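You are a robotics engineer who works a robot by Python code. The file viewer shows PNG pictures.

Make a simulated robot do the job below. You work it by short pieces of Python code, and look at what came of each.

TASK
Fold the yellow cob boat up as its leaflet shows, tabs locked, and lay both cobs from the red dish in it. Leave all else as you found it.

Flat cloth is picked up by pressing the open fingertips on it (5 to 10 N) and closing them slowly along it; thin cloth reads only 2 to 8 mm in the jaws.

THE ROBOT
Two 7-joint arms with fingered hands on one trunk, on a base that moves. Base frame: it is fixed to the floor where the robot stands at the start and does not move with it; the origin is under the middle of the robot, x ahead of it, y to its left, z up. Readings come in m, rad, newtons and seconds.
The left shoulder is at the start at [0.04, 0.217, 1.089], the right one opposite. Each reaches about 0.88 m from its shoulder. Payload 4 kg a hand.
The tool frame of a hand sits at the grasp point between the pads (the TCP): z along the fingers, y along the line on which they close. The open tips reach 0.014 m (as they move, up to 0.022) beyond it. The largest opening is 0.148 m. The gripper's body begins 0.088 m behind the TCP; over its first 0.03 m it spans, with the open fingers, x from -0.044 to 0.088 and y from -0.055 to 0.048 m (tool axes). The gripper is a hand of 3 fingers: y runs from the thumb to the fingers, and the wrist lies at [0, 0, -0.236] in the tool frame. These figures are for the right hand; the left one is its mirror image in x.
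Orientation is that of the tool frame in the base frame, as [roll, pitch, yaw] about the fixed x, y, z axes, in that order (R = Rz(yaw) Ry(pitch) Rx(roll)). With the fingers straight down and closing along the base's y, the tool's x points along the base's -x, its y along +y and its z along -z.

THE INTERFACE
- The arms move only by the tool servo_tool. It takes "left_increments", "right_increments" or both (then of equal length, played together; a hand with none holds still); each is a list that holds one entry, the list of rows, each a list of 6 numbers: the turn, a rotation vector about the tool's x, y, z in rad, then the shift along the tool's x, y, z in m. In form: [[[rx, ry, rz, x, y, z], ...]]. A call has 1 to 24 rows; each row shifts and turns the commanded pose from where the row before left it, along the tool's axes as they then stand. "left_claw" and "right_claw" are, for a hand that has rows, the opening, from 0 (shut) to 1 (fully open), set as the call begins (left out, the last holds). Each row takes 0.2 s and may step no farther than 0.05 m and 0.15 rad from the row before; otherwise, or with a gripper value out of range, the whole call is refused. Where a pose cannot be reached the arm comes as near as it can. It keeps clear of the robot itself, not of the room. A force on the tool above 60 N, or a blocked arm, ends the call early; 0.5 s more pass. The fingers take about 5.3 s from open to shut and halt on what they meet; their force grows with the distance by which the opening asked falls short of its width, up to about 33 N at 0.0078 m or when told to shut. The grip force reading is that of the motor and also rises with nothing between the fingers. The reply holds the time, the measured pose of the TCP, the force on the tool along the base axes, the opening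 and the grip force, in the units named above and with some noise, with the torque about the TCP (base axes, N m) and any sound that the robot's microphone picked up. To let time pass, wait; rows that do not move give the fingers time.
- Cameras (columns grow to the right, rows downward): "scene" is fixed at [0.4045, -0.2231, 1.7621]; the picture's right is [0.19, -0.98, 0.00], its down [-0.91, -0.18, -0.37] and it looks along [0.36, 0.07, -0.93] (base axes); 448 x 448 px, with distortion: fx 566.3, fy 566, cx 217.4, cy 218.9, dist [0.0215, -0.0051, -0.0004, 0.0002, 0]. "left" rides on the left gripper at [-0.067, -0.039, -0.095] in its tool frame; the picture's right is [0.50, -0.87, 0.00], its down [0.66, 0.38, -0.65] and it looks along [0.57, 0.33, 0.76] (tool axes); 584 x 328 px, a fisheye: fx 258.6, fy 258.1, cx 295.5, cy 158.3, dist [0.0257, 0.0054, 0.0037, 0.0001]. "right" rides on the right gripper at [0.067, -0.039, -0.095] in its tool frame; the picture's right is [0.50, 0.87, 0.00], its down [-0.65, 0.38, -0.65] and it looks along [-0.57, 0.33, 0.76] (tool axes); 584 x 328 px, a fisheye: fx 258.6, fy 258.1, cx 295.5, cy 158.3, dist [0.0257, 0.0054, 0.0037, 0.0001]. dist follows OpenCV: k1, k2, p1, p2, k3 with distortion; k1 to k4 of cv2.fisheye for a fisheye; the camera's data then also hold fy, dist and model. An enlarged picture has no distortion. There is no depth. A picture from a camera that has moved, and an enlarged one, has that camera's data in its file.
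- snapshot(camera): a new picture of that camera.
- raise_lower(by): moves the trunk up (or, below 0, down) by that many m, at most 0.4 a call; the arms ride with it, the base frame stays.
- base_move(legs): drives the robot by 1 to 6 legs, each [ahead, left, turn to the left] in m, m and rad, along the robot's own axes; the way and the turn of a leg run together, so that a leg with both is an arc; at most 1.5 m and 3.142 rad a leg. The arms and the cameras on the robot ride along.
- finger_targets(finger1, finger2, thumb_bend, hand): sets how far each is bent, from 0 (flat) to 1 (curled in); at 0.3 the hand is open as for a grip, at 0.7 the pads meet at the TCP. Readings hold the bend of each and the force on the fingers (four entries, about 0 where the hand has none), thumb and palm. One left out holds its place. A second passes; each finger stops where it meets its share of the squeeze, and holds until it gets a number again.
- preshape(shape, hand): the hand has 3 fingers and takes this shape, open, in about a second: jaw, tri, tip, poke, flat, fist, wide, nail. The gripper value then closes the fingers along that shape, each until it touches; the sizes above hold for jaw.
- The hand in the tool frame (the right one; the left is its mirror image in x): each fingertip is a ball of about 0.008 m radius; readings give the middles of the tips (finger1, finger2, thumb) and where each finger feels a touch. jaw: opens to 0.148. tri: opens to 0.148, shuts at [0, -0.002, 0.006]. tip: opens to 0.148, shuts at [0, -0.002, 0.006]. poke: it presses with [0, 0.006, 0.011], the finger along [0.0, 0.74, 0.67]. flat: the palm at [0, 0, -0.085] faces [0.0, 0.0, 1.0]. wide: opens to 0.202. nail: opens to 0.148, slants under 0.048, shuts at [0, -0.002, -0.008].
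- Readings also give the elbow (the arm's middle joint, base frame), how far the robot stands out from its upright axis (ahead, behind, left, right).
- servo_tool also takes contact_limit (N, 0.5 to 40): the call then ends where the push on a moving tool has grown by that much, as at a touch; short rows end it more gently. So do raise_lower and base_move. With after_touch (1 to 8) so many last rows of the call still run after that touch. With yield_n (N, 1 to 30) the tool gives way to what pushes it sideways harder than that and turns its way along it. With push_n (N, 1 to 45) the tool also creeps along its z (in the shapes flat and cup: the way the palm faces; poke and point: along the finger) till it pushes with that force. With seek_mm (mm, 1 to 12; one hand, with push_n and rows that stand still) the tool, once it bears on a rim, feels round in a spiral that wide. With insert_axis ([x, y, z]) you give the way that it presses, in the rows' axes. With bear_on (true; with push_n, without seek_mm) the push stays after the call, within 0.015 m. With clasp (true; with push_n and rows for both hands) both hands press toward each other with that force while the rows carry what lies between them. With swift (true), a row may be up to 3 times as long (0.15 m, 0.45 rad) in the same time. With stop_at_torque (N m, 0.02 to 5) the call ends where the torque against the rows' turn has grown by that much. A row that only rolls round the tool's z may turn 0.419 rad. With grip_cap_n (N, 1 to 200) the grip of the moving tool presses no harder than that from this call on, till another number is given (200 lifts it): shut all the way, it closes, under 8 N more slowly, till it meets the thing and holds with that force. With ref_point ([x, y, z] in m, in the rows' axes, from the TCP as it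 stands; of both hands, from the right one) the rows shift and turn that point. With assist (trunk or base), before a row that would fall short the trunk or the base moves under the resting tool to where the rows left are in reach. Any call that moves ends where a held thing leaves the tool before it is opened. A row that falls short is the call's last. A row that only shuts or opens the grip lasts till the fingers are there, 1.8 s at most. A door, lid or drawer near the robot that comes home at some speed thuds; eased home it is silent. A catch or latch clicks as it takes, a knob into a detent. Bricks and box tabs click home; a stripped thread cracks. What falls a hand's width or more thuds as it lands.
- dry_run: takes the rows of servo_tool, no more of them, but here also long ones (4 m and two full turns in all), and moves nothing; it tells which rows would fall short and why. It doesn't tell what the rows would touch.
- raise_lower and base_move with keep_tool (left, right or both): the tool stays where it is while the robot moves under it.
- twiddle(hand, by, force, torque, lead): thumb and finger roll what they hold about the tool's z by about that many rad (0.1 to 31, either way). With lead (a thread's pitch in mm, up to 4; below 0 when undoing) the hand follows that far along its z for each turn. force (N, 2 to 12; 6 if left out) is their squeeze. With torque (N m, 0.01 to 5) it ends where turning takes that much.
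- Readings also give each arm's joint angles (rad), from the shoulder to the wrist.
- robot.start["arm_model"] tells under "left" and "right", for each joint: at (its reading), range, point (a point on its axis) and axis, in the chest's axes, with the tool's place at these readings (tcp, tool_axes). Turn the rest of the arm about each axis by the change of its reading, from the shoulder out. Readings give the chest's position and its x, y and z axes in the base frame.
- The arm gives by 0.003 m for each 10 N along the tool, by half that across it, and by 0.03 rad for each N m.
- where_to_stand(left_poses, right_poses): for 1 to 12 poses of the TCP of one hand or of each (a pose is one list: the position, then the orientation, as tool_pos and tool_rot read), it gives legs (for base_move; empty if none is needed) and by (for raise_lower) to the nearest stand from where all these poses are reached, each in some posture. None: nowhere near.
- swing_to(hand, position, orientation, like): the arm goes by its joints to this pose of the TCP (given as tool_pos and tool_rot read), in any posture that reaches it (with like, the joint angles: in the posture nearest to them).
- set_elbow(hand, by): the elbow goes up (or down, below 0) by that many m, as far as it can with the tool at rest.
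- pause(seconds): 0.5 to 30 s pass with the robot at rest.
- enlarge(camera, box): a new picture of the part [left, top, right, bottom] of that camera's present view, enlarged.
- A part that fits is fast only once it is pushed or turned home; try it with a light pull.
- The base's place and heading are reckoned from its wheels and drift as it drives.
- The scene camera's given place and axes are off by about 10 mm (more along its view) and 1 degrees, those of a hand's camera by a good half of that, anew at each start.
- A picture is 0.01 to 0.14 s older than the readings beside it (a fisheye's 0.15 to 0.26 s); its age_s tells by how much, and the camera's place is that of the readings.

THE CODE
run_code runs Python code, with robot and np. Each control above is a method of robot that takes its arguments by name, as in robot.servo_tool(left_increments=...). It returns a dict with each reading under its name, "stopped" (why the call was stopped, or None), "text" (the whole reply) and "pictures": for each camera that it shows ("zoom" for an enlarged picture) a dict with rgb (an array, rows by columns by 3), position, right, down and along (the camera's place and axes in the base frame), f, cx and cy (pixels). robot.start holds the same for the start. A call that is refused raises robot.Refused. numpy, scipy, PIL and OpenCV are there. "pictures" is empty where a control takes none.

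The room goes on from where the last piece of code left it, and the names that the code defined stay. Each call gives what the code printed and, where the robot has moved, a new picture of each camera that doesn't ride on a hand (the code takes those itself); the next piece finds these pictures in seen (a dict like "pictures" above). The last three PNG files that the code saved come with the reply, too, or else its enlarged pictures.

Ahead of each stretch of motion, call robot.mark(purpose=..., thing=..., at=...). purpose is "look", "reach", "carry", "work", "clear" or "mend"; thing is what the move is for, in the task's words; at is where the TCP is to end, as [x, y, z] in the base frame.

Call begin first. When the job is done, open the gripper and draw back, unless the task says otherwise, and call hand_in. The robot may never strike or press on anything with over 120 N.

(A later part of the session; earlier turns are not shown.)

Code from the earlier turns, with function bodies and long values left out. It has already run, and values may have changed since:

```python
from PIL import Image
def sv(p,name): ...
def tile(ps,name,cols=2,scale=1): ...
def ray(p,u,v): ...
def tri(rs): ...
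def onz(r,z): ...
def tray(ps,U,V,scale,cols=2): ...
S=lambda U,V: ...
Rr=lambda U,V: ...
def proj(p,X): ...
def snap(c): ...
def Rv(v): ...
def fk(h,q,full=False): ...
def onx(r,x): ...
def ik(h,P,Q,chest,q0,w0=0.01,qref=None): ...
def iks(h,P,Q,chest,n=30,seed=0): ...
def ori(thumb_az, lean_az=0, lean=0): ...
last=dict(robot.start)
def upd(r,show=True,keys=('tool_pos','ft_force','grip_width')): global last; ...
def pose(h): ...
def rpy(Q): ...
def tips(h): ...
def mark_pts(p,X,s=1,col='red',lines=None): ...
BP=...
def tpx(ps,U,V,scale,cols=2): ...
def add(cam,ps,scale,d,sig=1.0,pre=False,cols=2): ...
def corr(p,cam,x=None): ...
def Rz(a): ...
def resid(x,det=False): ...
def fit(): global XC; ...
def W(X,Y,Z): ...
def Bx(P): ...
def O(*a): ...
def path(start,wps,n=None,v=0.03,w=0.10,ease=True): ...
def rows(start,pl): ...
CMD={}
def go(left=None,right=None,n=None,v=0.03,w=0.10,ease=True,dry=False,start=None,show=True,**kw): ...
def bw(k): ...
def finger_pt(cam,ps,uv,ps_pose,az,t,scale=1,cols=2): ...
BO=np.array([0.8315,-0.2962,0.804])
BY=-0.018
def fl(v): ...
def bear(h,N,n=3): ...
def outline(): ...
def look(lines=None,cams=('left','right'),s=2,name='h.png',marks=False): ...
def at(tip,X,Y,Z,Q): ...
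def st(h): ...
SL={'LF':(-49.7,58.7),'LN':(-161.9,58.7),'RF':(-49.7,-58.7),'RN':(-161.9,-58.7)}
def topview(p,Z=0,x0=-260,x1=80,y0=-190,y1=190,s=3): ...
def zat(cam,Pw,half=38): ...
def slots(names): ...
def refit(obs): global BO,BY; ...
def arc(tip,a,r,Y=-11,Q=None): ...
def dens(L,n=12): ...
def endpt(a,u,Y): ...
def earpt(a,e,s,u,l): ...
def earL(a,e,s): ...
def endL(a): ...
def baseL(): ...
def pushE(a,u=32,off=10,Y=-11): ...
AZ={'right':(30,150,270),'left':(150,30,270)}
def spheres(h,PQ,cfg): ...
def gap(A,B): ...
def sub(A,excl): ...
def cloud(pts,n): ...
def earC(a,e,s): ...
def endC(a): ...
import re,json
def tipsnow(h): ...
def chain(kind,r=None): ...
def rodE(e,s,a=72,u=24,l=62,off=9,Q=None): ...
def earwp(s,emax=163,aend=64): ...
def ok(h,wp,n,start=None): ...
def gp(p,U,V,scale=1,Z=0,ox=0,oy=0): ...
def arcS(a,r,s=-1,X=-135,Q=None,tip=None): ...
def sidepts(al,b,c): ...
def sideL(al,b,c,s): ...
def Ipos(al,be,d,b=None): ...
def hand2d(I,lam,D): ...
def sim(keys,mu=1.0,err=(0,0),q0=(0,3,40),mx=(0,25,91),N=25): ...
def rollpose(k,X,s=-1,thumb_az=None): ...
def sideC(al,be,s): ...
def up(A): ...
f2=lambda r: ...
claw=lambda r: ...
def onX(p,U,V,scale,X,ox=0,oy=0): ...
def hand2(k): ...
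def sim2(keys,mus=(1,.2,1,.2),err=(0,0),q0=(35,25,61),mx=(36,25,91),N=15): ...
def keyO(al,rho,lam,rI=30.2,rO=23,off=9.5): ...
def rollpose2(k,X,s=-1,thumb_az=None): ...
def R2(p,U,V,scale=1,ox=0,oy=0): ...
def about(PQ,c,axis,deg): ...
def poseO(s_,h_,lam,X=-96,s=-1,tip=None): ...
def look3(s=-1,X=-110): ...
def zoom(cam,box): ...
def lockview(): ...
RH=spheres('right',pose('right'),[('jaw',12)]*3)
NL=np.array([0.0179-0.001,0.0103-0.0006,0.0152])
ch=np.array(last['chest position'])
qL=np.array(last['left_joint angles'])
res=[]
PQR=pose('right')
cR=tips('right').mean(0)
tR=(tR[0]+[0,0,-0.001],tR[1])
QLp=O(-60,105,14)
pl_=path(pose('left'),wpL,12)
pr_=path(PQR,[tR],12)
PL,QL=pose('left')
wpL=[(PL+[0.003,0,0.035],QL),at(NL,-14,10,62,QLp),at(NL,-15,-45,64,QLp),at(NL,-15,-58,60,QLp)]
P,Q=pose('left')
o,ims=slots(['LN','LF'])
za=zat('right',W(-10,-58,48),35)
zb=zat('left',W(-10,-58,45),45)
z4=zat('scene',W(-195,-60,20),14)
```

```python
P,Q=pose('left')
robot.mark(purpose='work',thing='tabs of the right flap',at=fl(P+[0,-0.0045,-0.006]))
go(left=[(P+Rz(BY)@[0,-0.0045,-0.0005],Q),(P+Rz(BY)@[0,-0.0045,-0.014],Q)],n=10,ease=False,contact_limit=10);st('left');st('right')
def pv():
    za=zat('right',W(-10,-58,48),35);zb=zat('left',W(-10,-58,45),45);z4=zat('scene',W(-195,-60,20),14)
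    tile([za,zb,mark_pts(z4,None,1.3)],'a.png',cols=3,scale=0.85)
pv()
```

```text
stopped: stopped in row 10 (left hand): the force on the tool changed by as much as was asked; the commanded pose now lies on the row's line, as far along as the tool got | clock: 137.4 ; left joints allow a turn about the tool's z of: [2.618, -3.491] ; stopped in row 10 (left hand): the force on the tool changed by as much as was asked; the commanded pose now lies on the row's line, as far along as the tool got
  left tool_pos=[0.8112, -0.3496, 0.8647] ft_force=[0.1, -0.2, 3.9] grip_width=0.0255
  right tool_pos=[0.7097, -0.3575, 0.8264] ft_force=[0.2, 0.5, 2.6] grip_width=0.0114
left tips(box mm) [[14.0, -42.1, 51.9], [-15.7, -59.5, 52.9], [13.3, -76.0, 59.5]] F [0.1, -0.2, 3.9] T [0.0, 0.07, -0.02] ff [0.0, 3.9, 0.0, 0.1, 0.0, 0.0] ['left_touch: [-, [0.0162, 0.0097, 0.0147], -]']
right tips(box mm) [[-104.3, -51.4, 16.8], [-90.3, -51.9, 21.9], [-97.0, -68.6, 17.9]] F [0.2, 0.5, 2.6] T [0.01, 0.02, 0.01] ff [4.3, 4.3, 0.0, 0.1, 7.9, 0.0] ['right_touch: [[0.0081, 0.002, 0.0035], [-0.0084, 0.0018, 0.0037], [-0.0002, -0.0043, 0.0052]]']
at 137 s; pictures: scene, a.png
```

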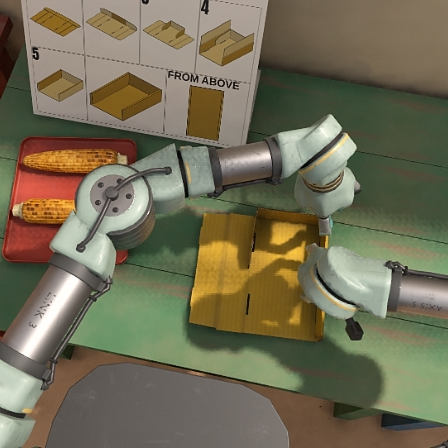

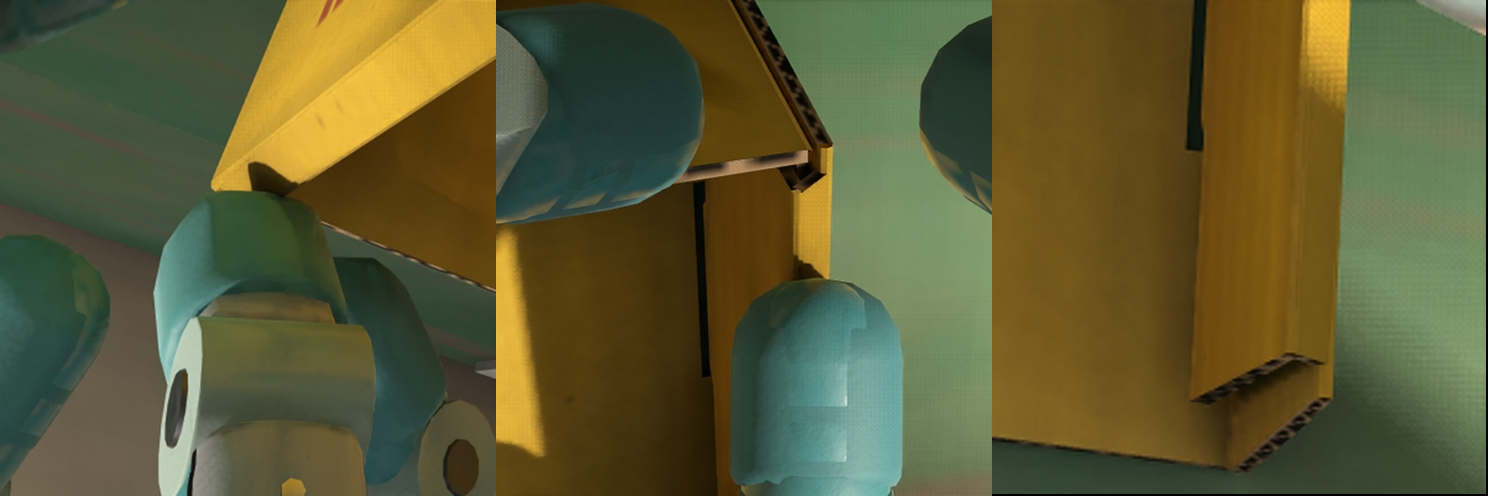

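```python
bear('left',20,6);st('left');st('right');pv()
```

```text
stopped: None | clock: 139.3 ; left joints allow a turn about the tool's z of: [2.618, -3.491]
  left tool_pos=[0.8095, -0.3496, 0.8609] ft_force=[-2.8, 1.5, 21.9] grip_width=0.0261
  right tool_pos=[0.7096, -0.3576, 0.8266] ft_force=[1.8, -2.4, 0.8] grip_width=0.0113
left tips(box mm) [[12.3, -42.0, 48.0], [-16.9, -60.8, 52.9], [11.6, -75.9, 55.7]] F [-2.8, 1.5, 21.9] T [-0.06, 0.38, 0.02] ff [0.0, 21.2, 0.1, 0.0, 0.1, 0.1] ['left_touch: [-, [0.0144, 0.0079, 0.0134], -]']
right tips(box mm) [[-104.4, -51.5, 17.0], [-90.4, -52.0, 22.1], [-96.9, -70.0, 17.3]] F [1.8, -2.4, 0.8] T [-0.02, 0.05, -0.03] ff [3.8, 3.5, 0.0, 0.1, 8.9, 0.0] ['right_touch: [[0.0095, 0.0014, 0.0046], [-0.0074, 0.0009, 0.0035], [0.0002, -0.0037, 0.0049]]']
at 139 s; pictures: scene, a.png
```

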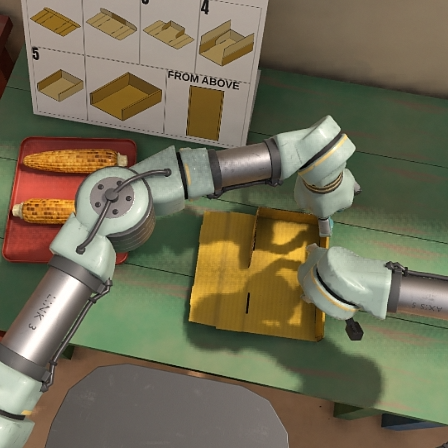

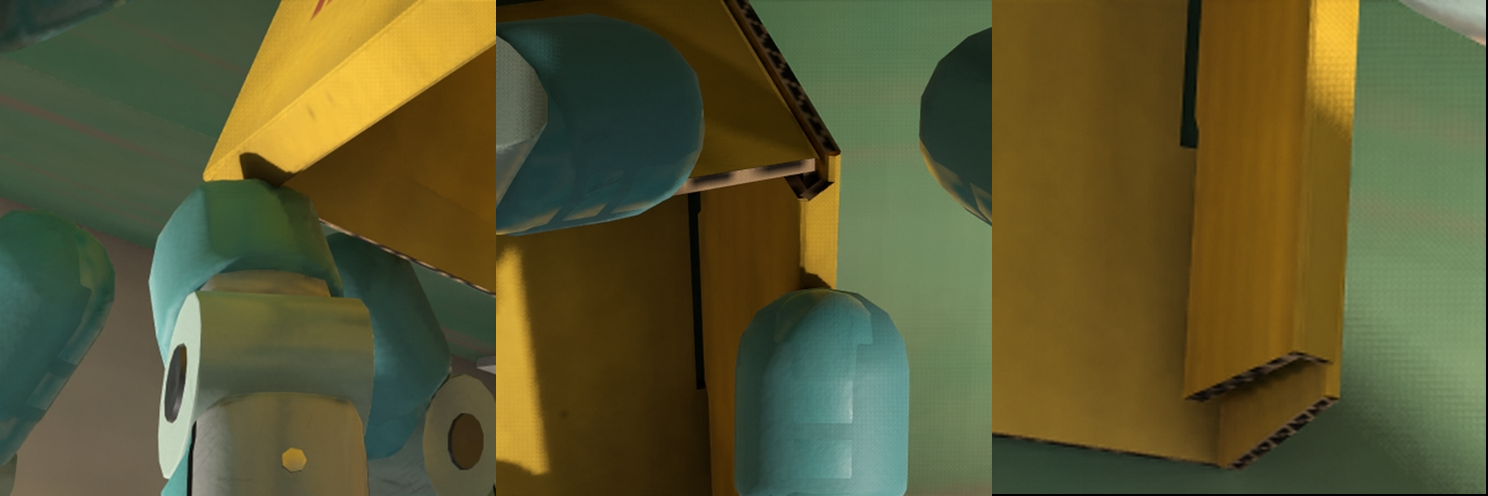

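```python
def bright(p,g=1.8,s=1):
    q=dict(p);q['rgb']=(255*(p['rgb']/255.)**(1/g)).astype(np.uint8);return mark_pts(q,None,s)
def tabview():
    zz_=[zat('left',W(-35,-58,0),10),zat('left',W(-66,-58,0),10),zat('left',W(-3,-62,43),12),zat('scene',W(-207,-60,20),7)]
    tile([bright(zz_[0]),bright(zz_[1]),bright(zz_[2]),bright(zz_[3],1.5,1.3)],'a.png');return zz_
zz_=tabview()
```

```text
at 140 s; pictures: a.png
```

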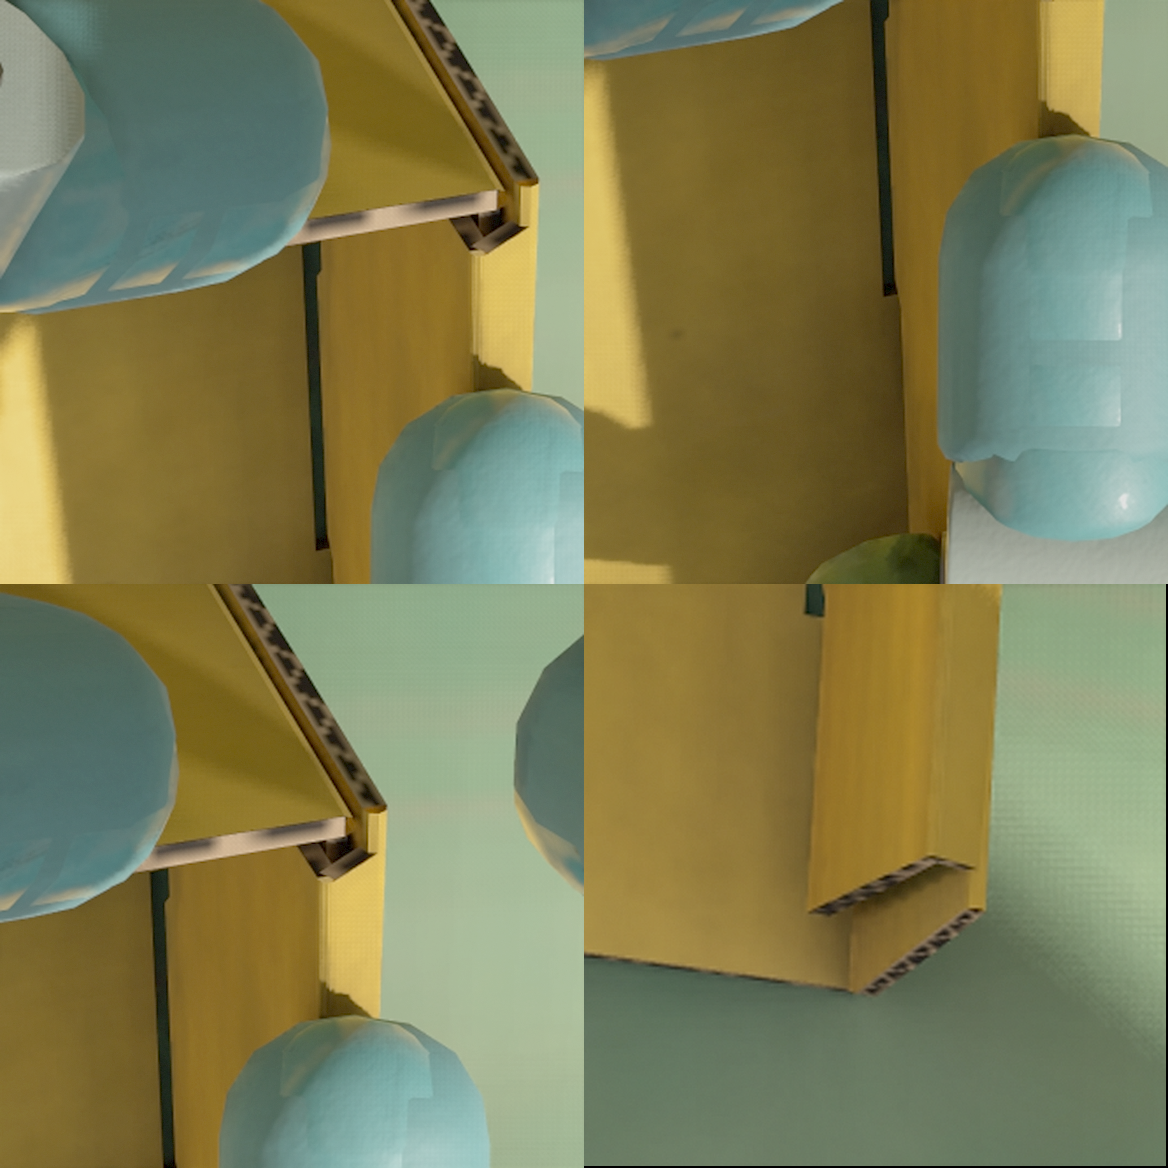

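```python
bear('left',4,5)
upd(robot.servo_tool(right_increments=[rows(pose('right'),path(pose('right'),[(pose('right')[0]+Rz(BY)@[0,0.001,0],None)],5,ease=False))],right_claw=0.0,grip_cap_n=3))
st('left');st('right');zz_=tabview();print([ (p['f']) for p in zz_])
```

```text
stopped: None | clock: 141.8 ; left joints allow a turn about the tool's z of: [2.618, -3.491]
  left tool_pos=[0.8121, -0.3502, 0.8662] ft_force=[1.2, 1.4, 4.6] grip_width=0.0265
  right tool_pos=[0.7099, -0.3577, 0.8265] ft_force=[-0.2, 0.1, 1.1] grip_width=0.0115
stopped: None | clock: 143.3 ; right joints allow a turn about the tool's z of: [0.873, -6.109]
  left tool_pos=[0.8104, -0.3502, 0.8634] ft_force=[-0.8, 0.6, 1.4] grip_width=0.025
  right tool_pos=[0.7109, -0.3571, 0.8273] ft_force=[-0.4, -0.4, 0.4] grip_width=0.0118
left tips(box mm) [[13.2, -42.7, 50.7], [-17.0, -60.4, 53.2], [12.4, -76.6, 58.2]] F [-0.8, 0.6, 1.4] T [0.01, 0.08, -0.03] ff [0.0, 2.4, 0.0, 0.0, 0.1, 0.0] ['left_touch: [-, [0.0164, 0.0074, 0.0148], -]']
right tips(box mm) [[-106.5, -50.6, 15.9], [-87.3, -51.6, 23.9], [-95.0, -69.4, 18.3]] F [-0.4, -0.4, 0.4] T [-0.05, -0.02, -0.03] ff [2.5, 1.6, 0.1, 0.0, 4.5, 0.0] ['right_touch: [[0.0102, 0.0028, 0.0051], [-0.0086, 0.0003, 0.0038], [-0.0003, -0.0048, 0.0046]]']
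[2178.6, 2178.6, 2178.6, 8781.4]
at 143 s; pictures: scene, a.png
```

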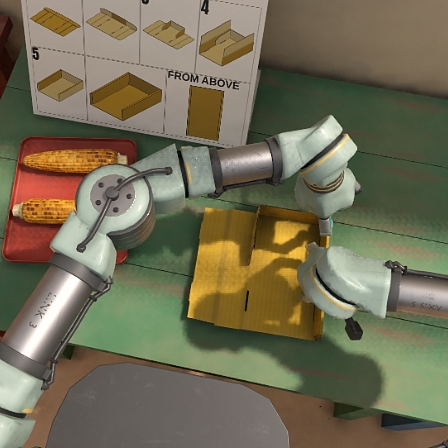

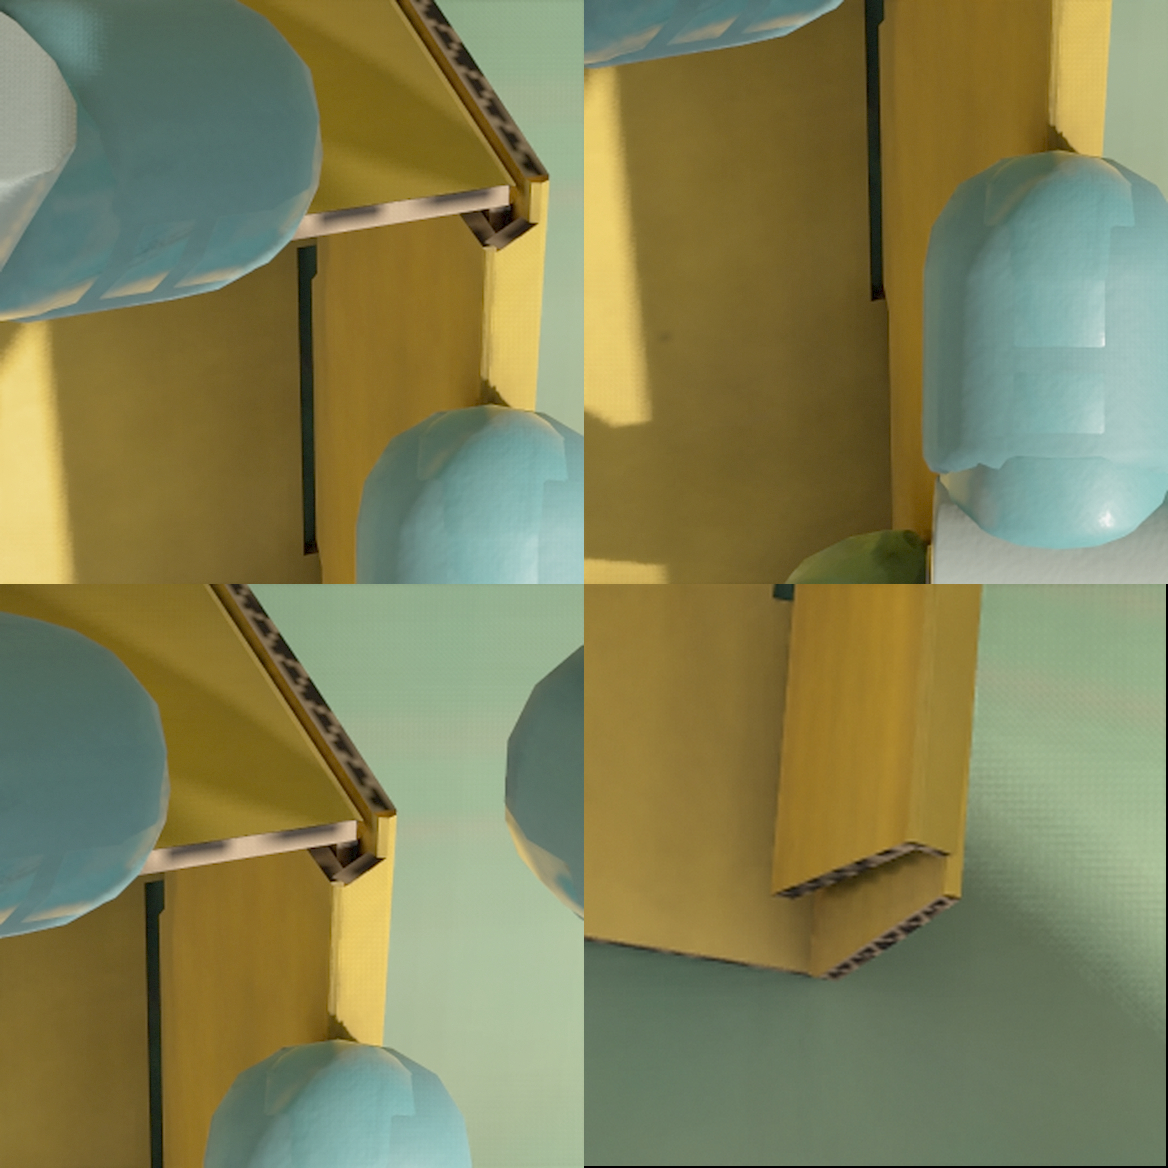

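```python
for k,v in last.items():
    if k not in robot.start: print(k,':',v)
print(Bx(zz_[0]['position']))
```

```text
left joints allow a turn about the tool's z of : [2.618, -3.491]
right joints allow a turn about the tool's z of : [0.873, -6.109]
left_touch : [None, [0.0164, 0.0074, 0.0148], None]
stopped in row 10 (left hand) : the force on the tool changed by as much as was asked; the commanded pose now lies on the row's line, as far along as the tool got
left_mean force : [1.63, -0.21, 9.92]
left_still pressing with : 4
right_mean force : [-0.3, 0.7, 0.93]
right_touch : [[0.0102, 0.0028, 0.0051], [-0.0086, 0.0003, 0.0038], [-0.0003, -0.0048, 0.0046]]
stopped in row 12 (right hand) : the force on the tool changed by as much as was asked; the commanded pose now lies on the row's line, as far along as the tool got
stopped in row 6 (right hand) : the held thing left the tool; the commanded pose is now the measured one
stopped in row 5 (left hand) : the force on the tool changed by as much as was asked; the commanded pose now lies on the row's line, as far along as the tool got
stopped in row 11 (left hand) : the held thing left the tool; the commanded pose is now the measured one
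stopped in row 5 (right hand) : the held thing left the tool; the commanded pose is now the measured one
[ 78.2369 -33.9587 162.187 ]
at 143 s; pictures: none, as the robot has not moved
```

```python
LOG=[]
_upd=upd
def upd(r,show=True,**k):
    LOG.append(r['text'])
    for l in r['text'].split('\n'):
        if re.search('sound|click|hear|thud|crack|snap',l): print('***',l)
    return _upd(r,show,**k)
o,ims=slots(['LN','LF']);print(o)
P,Q=pose('left')
robot.mark(purpose='work',thing='tabs of the right flap',at=fl(P+[0,0.002,-0.004]))
go(left=[(P+Rz(BY)@[0,0.002,0],Q)],n=10,ease=False,push_n=33,bear_on=True,insert_axis=fl(Q.T@[0,0,-1]));st('left');st('right');zz_=tabview()
```

```text
{'LN': array([-155.    ,   61.3274])}
stopped: None | clock: 146.1 ; left joints allow a turn about the tool's z of: [2.793, -3.491]
  left tool_pos=[0.8097, -0.3472, 0.8183] ft_force=[-2.2, 3.2, 14.5] grip_width=0.0267
  right tool_pos=[0.7091, -0.3574, 0.8249] ft_force=[1.3, 0.3, 0.6] grip_width=0.0115
left tips(box mm) [[13.1, -40.5, 6.8], [-17.2, -56.9, 7.6], [11.9, -73.5, 13.1]] F [-2.2, 3.2, 14.5] T [0.08, 0.14, -0.06] ff [4.7, 9.6, 0.1, 0.1, 0.0, 0.0] ['left_touch: [[-0.0145, 0.012, 0.0142], [0.0125, 0.0131, 0.0136], -]']
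right tips(box mm) [[-106.9, -49.7, 13.8], [-87.4, -51.6, 20.6], [-97.8, -70.3, 16.5]] F [1.3, 0.3, 0.6] T [0.01, 0.01, 0.03] ff [1.4, 1.1, 0.0, 0.0, 3.2, 0.0] ['right_touch: [[0.0111, 0.0037, 0.0048], [-0.0108, 0.0012, 0.004], [-0.0011, -0.0041, 0.0065]]']
at 146 s; pictures: scene, a.png
```

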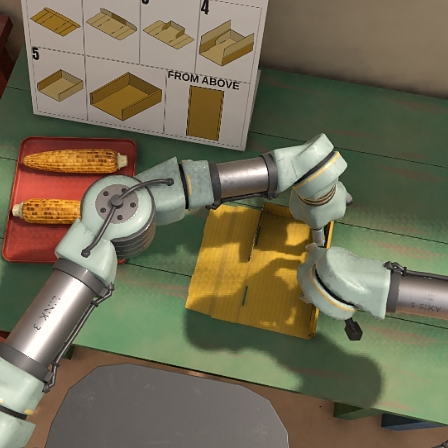

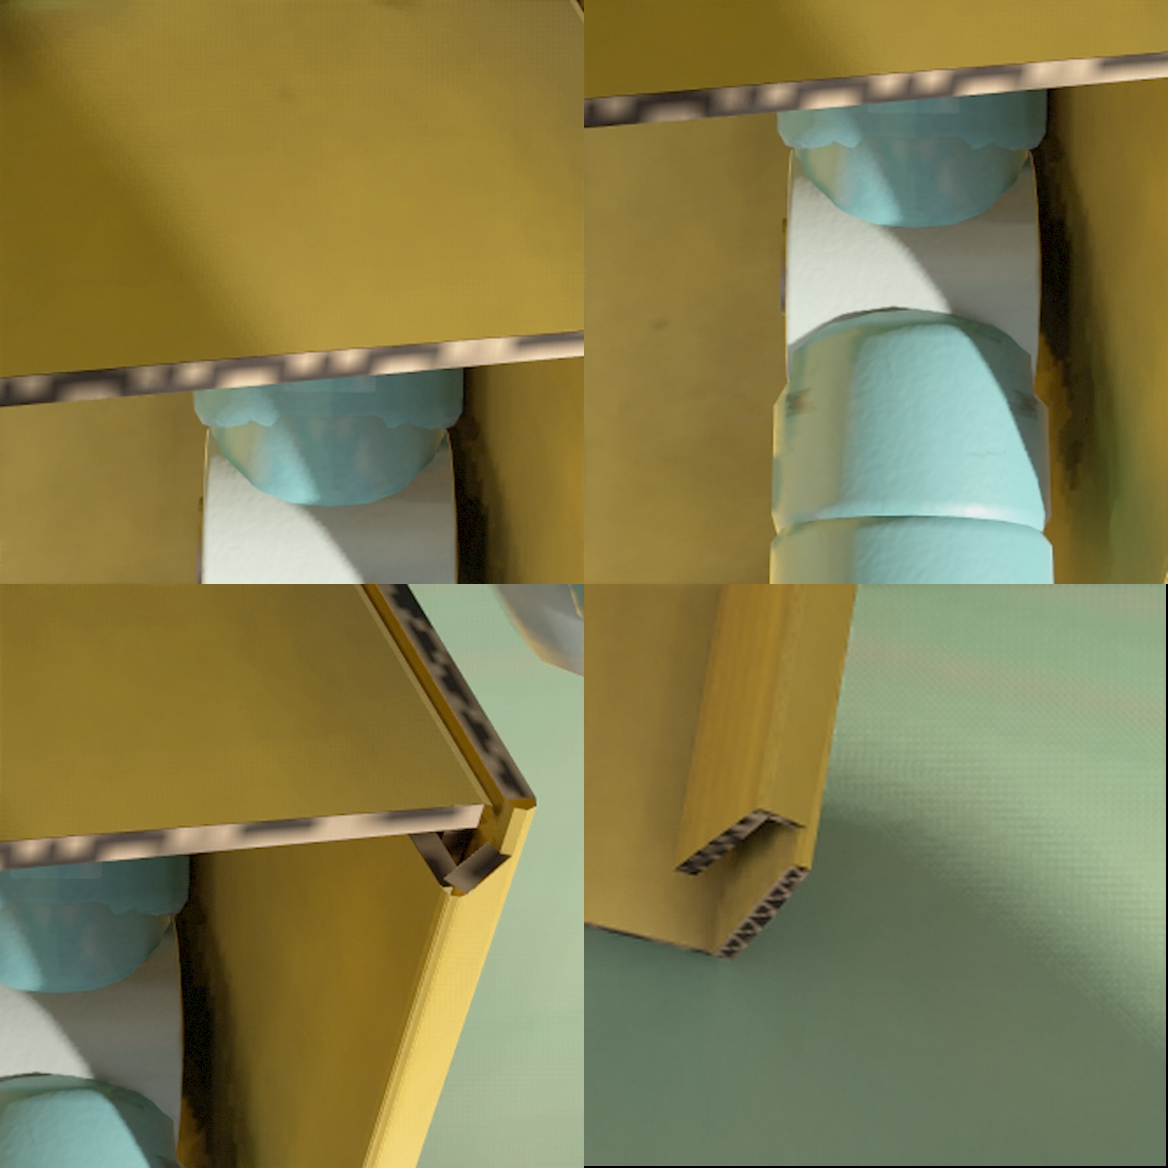

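```python
za=zat('scene',W(-105,20,0),85)
tile([mark_pts(za,None,2.2)],'a.png',cols=1)
ps=look()
```

```text
at 146 s; pictures: a.png, h.png
```

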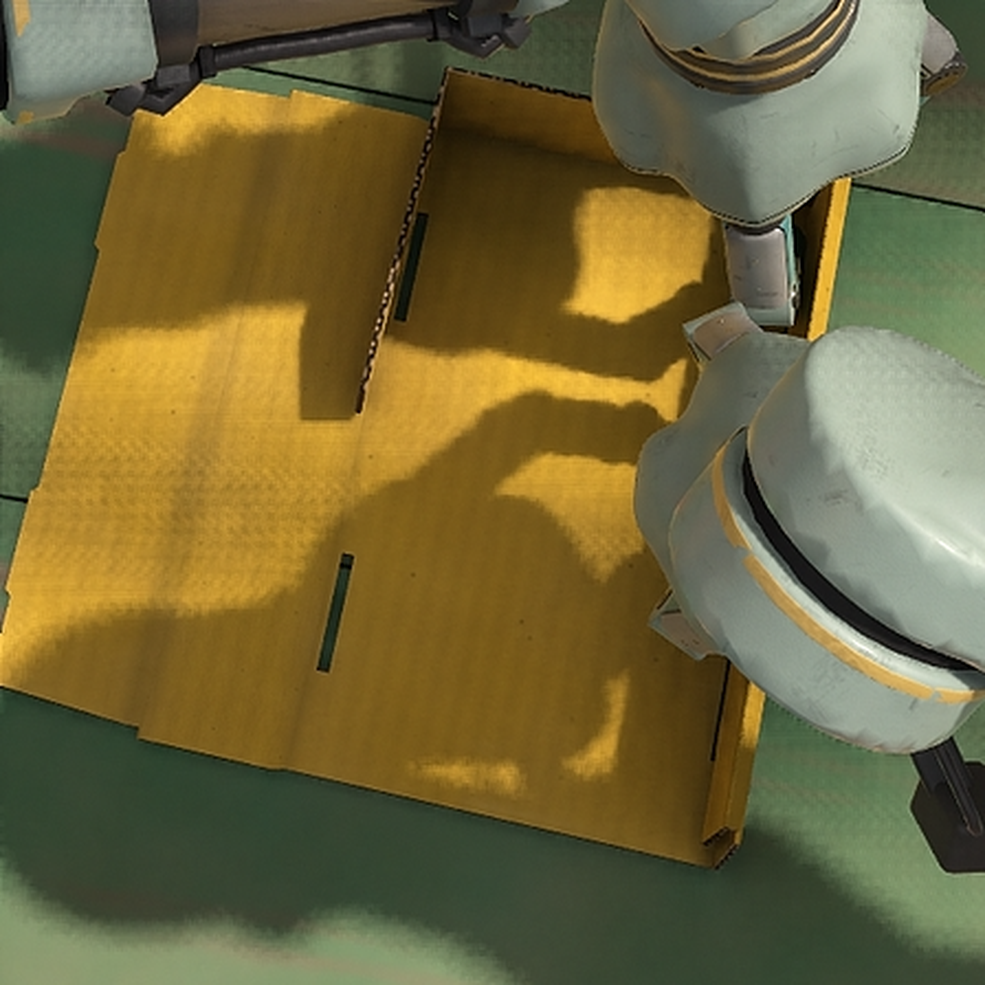

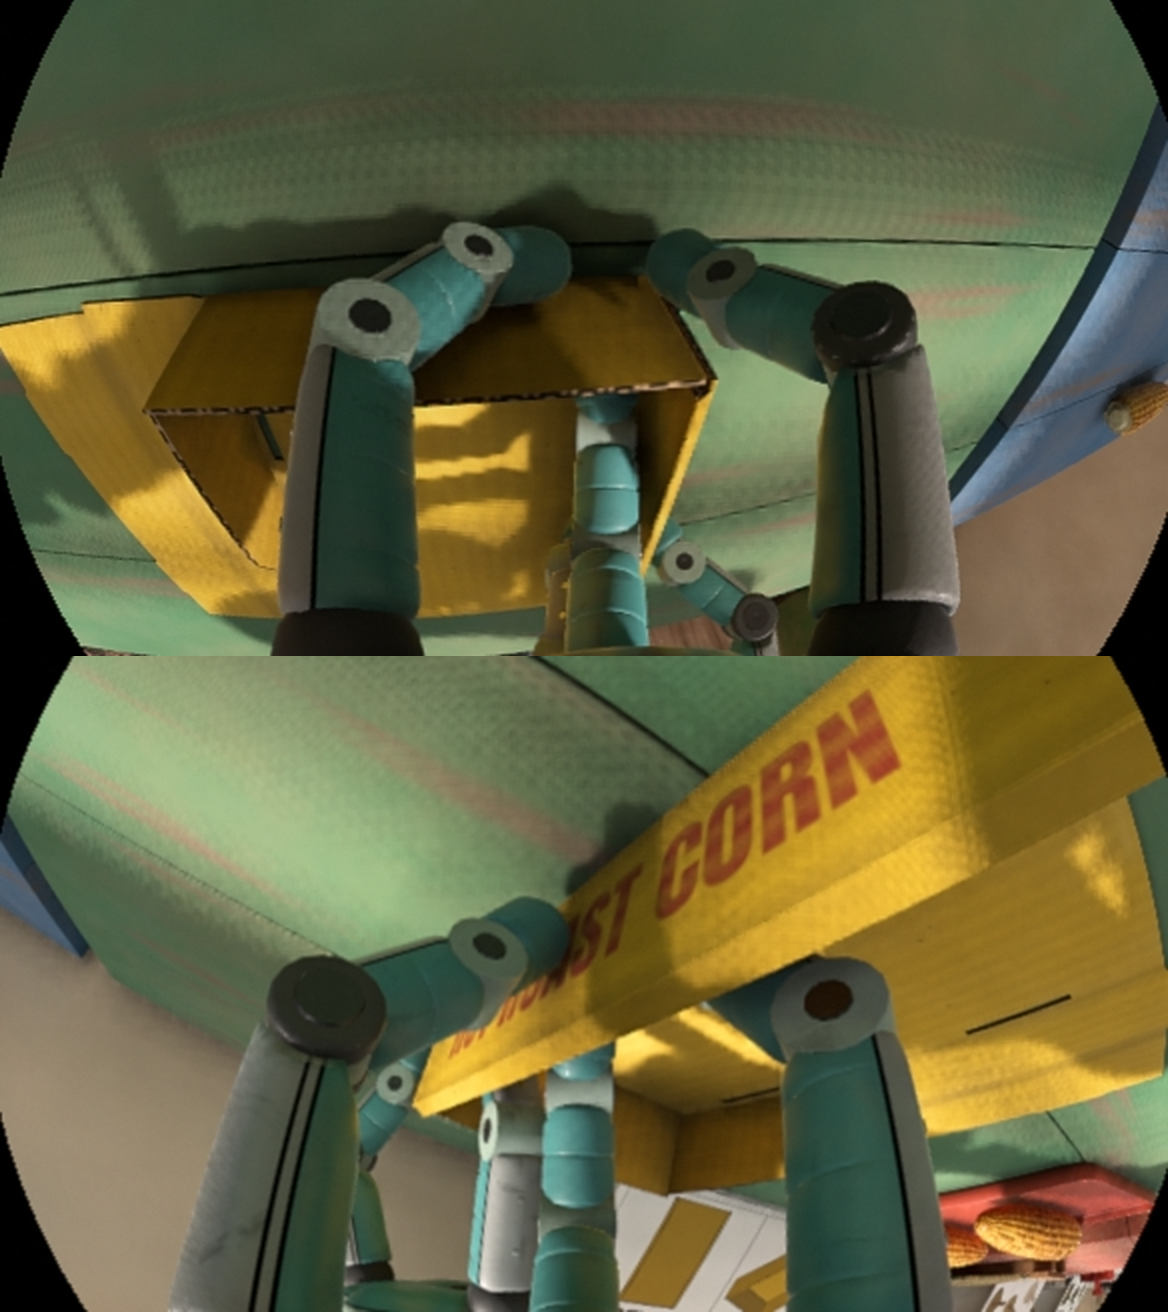

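```python
refit([(BP[k],gp(za,*uv,2.2)) for k,uv in {'LFf':(422,213),'LFn':(401,321),'LNf':(347,554),'LNn':(323,671),'NLroll':(137,739)}.items()])
o,ims=slots(['LN','LF']);print(o,BO,BY)
st('left');st('right')
zz_=[zat('scene',W(-190,-60,15),10),zat('scene',W(-150,-60,15),10),zat('right',W(-5,-62,30),25),zat('left',W(-3,-62,43),12)]
tile([bright(zz_[0],1.5,1.3),bright(zz_[1],1.5,1.3),bright(zz_[2],1.3),bright(zz_[3],1.5)],'a.png')
```

```text
shift [  7.4181 -11.7858] turn deg -6.729209968937072 res 0.7930355532620439
{'LN': array([-162. ,   58.5])} [ 0.8124 -0.3028  0.804 ] -0.05057346639110258
left tips(box mm) [[9.0, -27.9, 6.8], [-19.2, -47.7, 7.6], [11.7, -60.8, 13.1]] F [-2.2, 3.2, 14.5] T [0.08, 0.14, -0.06] ff [4.7, 9.6, 0.1, 0.1, 0.0, 0.0] ['left_touch: [[-0.0145, 0.012, 0.0142], [0.0125, 0.0131, 0.0136], -]']
right tips(box mm) [[-109.1, -51.1, 13.8], [-89.5, -50.6, 20.6], [-97.6, -70.4, 16.5]] F [1.3, 0.3, 0.6] T [0.01, 0.01, 0.03] ff [1.4, 1.1, 0.0, 0.0, 3.2, 0.0] ['right_touch: [[0.0111, 0.0037, 0.0048], [-0.0108, 0.0012, 0.004], [-0.0011, -0.0041, 0.0065]]']
at 146 s; pictures: a.png
```

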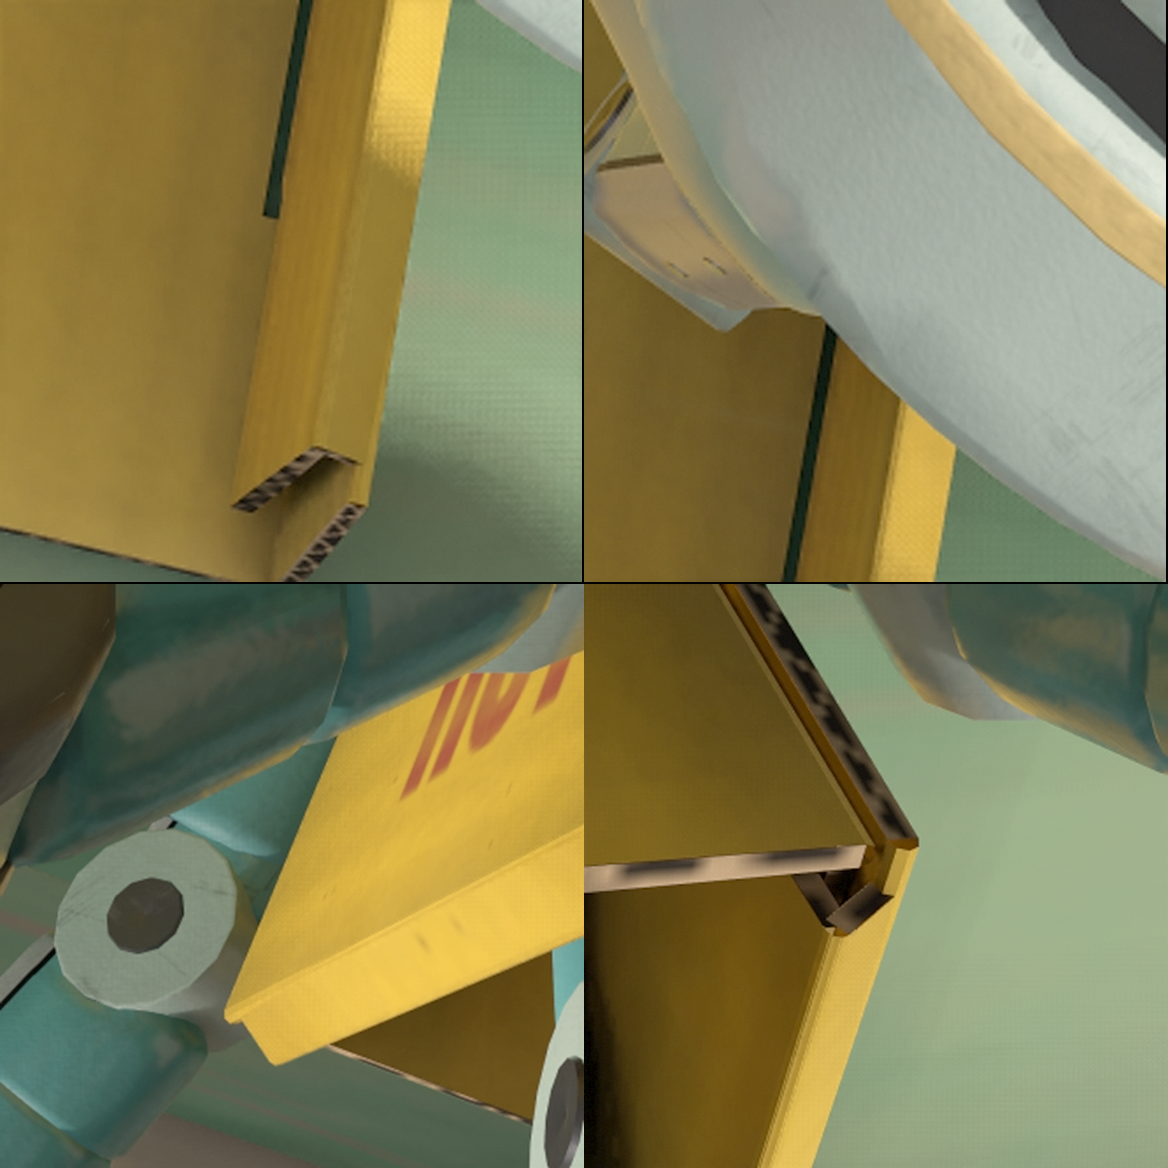

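```python
bear('left',16,3)
P,Q=pose('right')
robot.mark(purpose='clear',thing='right wall of the yellow cob boat',at=fl(P+[0,0,0.006]))
go(right=[(P+[0,0,0.006],Q)],n=7,right_claw=0.2,grip_cap_n=200);st('right');st('left')
o,ims=slots(['LN','LF']);print(o)
zz_=[zat('scene',W(-190,-60,15),10),zat('scene',W(-150,-60,15),10),zat('right',W(-5,-62,30),25),zat('left',W(-3,-62,43),12)]
tile([bright(zz_[0],1.5,1.3),bright(zz_[1],1.5,1.3),bright(zz_[2],1.3),bright(zz_[3],1.5)],'a.png')
```

```text
stopped: None | clock: 147.3 ; left joints allow a turn about the tool's z of: [2.793, -3.491]
  left tool_pos=[0.8106, -0.3476, 0.8176] ft_force=[-0.7, 1.6, 15.9] grip_width=0.025
  right tool_pos=[0.7091, -0.3575, 0.8249] ft_force=[1.5, 0.5, 0.6] grip_width=0.0115
stopped: None | clock: 149.8 ; right joints allow a turn about the tool's z of: [0.873, -6.109]
  left tool_pos=[0.8106, -0.3475, 0.8178] ft_force=[-2.2, 1.8, 16.3] grip_width=0.025
  right tool_pos=[0.71, -0.3563, 0.8322] ft_force=[-1.0, 0.6, -0.3] grip_width=0.0288
right tips(box mm) [[-117.1, -49.6, 15.6], [-80.9, -45.5, 29.1], [-94.6, -81.5, 23.6]] F [-1.0, 0.6, -0.3] T [0.0, -0.03, -0.01] ff [0.8, 0.0, 0.0, 0.1, 0.1, 0.0] ['right_touch: [[0.0203, 0.0044, 0.0059], -, -]']
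left tips(box mm) [[9.1, -27.9, 5.2], [-18.4, -48.4, 7.0], [12.6, -61.0, 12.6]] F [-2.2, 1.8, 16.3] T [0.09, 0.15, -0.01] ff [5.4, 12.0, 0.1, 0.0, 0.0, 0.0] ['left_touch: [[-0.0124, 0.0137, 0.0142], [0.0137, 0.0132, 0.0139], -]']
{'LN': array([-162.375 ,   57.8732])}
at 150 s; pictures: scene, a.png
```

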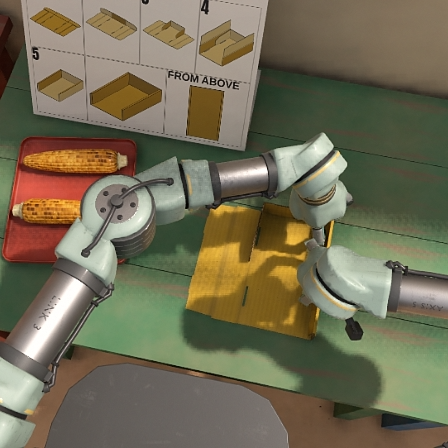

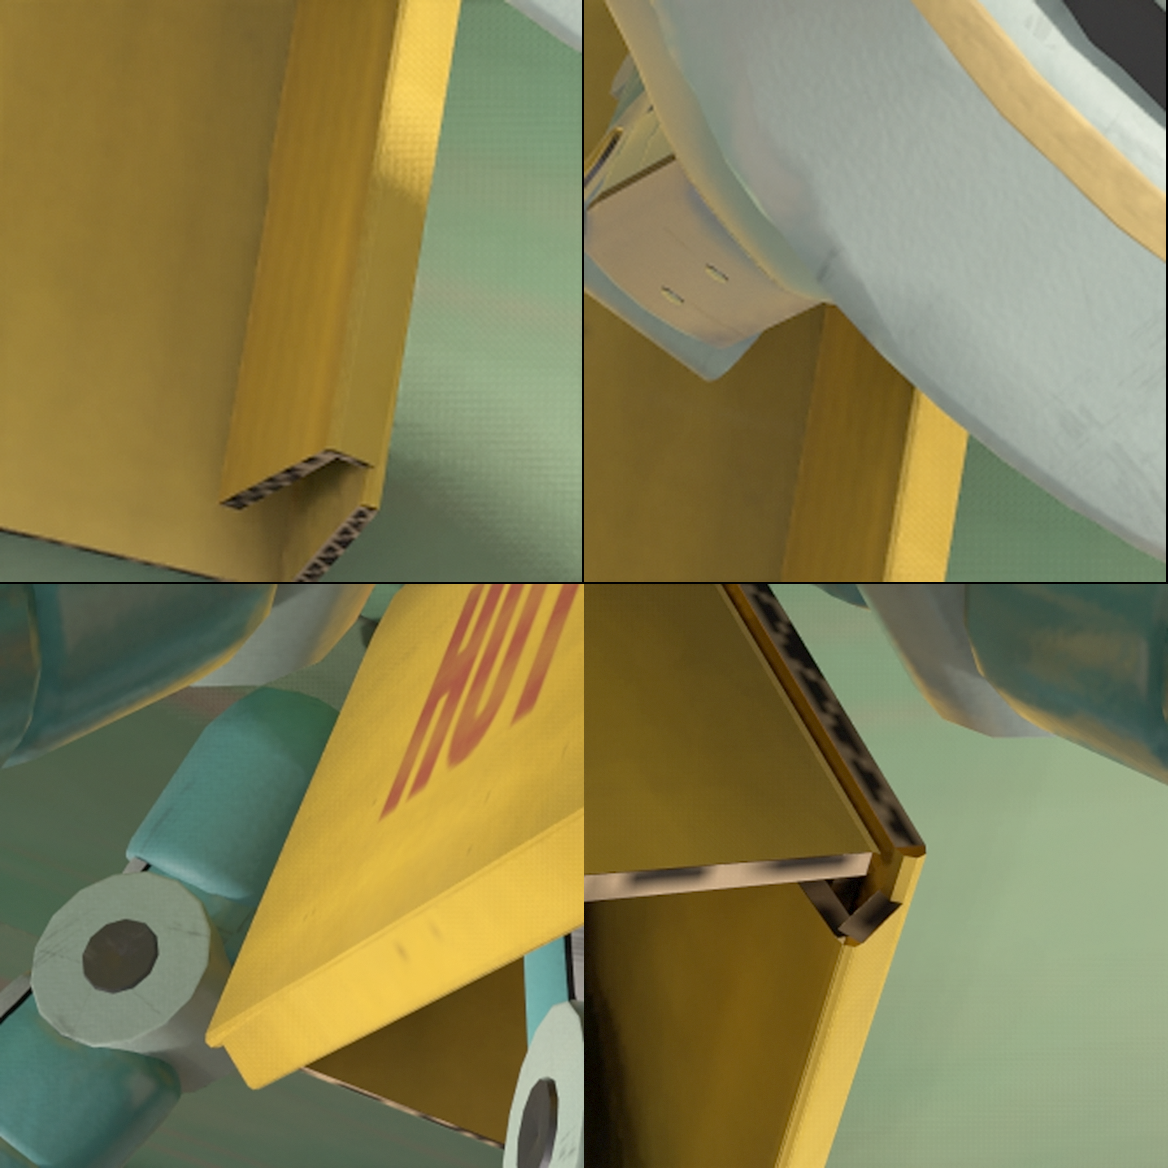

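```python
p=zz_[3]
im=Image.fromarray(bright(p,1.5)).crop((190,230,370,410)).resize((1080,1080),Image.LANCZOS);im.save('a.png')
f=lambda U,V,X: onX(p,U,V,1,X,584,584)[1:].round(2)
for X in (-3,-4,-5): print(X,'strip B end',f(900,904,X),f(878,900,X),'C end',f(862,940,X),f(838,936,X),'flap',f(802,892,X),f(836,936,X))
print('wall',f(925,850,0),f(768,584,0),f(897,846,0),f(745,584,0),'endwall',f(872,853,0.9),f(584,876,0.9))
```

```text
-3 strip B end [-62.29  45.25] [-61.24  44.82] C end [-59.18  47.48] [-58.05  47.05] flap [-57.42  43.75] [-57.94  47.04]
-4 strip B end [-62.99  44.28] [-61.92  43.84] C end [-59.84  46.54] [-58.69  46.11] flap [-58.05  42.76] [-58.58  46.09]
-5 strip B end [-63.68  43.31] [-62.6   42.87] C end [-60.49  45.6 ] [-59.33  45.16] flap [-58.68  41.77] [-59.22  45.15]
wall [-63.24  44.54] [-63.78  21.04] [-61.87  44.07] [-62.35  20.92] endwall [-59.7   45.34] [-44.47  45.19]
at 150 s; pictures: a.png
```

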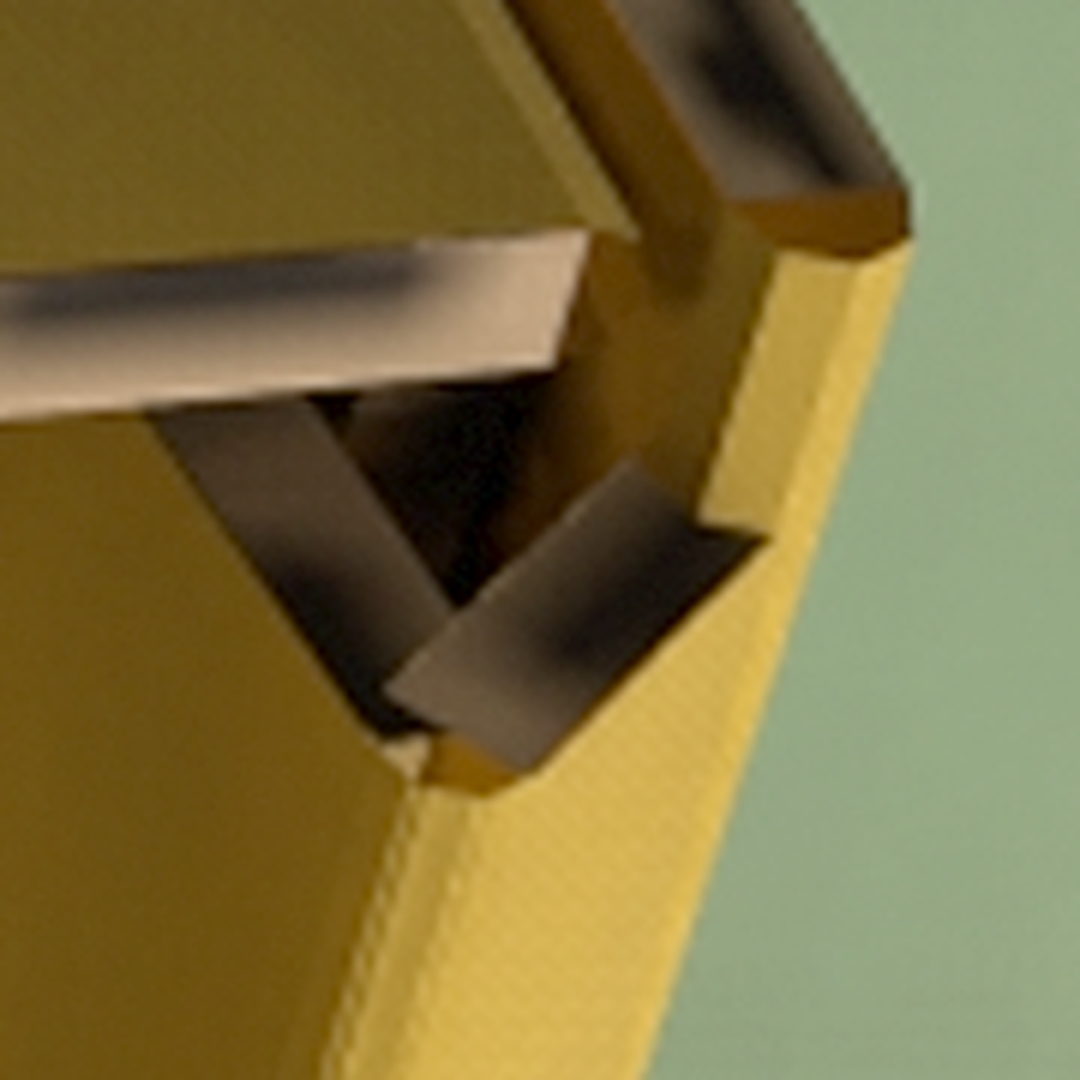

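```python
QRp=O(-60,180,7);CL=np.array([0,0,0.015]);XP=-118
PLq=pose('left');ccL=PLq[0]+PLq[1]@np.array([0.0137,0.0132,0.0139])
tL=about(PLq,ccL,[1,0,0],7.5)
LH=spheres('left',tL,[('jaw',20.5)]*3);print(gap(LH,spheres('right',at(CL,XP,-59,45,QRp),[('jaw',8)]*3)),ok('left',[tL],4))
P,Q=pose('right')
wp1=[(P+[0,0,0.025],Q),at(CL,-105,-60,56,O(-80,180,14))]
robot.mark(purpose='reach',thing='top of the right wall',at=fl(at(CL,XP,-59,50,QRp)[0]))
go(right=wp1,n=5,right_claw=0.24,show=False)
go(right=[at(CL,XP,-59,51,QRp)],n=7,start=CMD,right_claw=0.0,grip_cap_n=15);st('right');st('left')
o,ims=slots(['LN','LF']);print(o)
def pv2():
    zz_=[zat('scene',W(-190,-60,15),10),zat('scene',W(XP,-60,45),10),zat('right',W(XP,-59,46),40),zat('left',W(-3,-62,43),12)]
    tile([bright(zz_[0],1.5,1.3),bright(zz_[1],1.2,1.3),bright(zz_[2],1.1),bright(zz_[3],1.5)],'a.png');return zz_
zz_=pv2()
```

```text
(np.float64(27.5), 'wrist', 'wrist') True
stopped: None | clock: 153.4 ; right joints allow a turn about the tool's z of: [1.571, -2.269]
  left tool_pos=[0.8107, -0.3475, 0.8178] ft_force=[-0.1, 0.9, 15.9] grip_width=0.0254
  right tool_pos=[0.6902, -0.3552, 0.8688] ft_force=[-0.2, 0.2, -0.3] grip_width=0.0
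right tips(box mm) [[-126.5, -58.1, 56.8], [-114.9, -51.7, 58.0], [-116.5, -64.3, 57.9]] F [-0.2, 0.2, -0.3] T [-0.03, 0.01, 0.01] ff [0.0, 0.0, 0.1, 0.0, 0.0, 0.0] []
left tips(box mm) [[9.4, -27.7, 4.6], [-19.2, -48.6, 6.5], [12.8, -61.0, 12.6]] F [-0.1, 0.9, 15.9] T [0.1, 0.24, 0.0] ff [3.7, 13.5, 0.1, 0.0, 0.1, 0.0] ['left_touch: [[-0.0138, 0.0136, 0.0145], [0.015, 0.0124, 0.0137], -]']
{'LN': array([-162.5   ,   57.9797])}
at 153 s; pictures: scene, a.png
```

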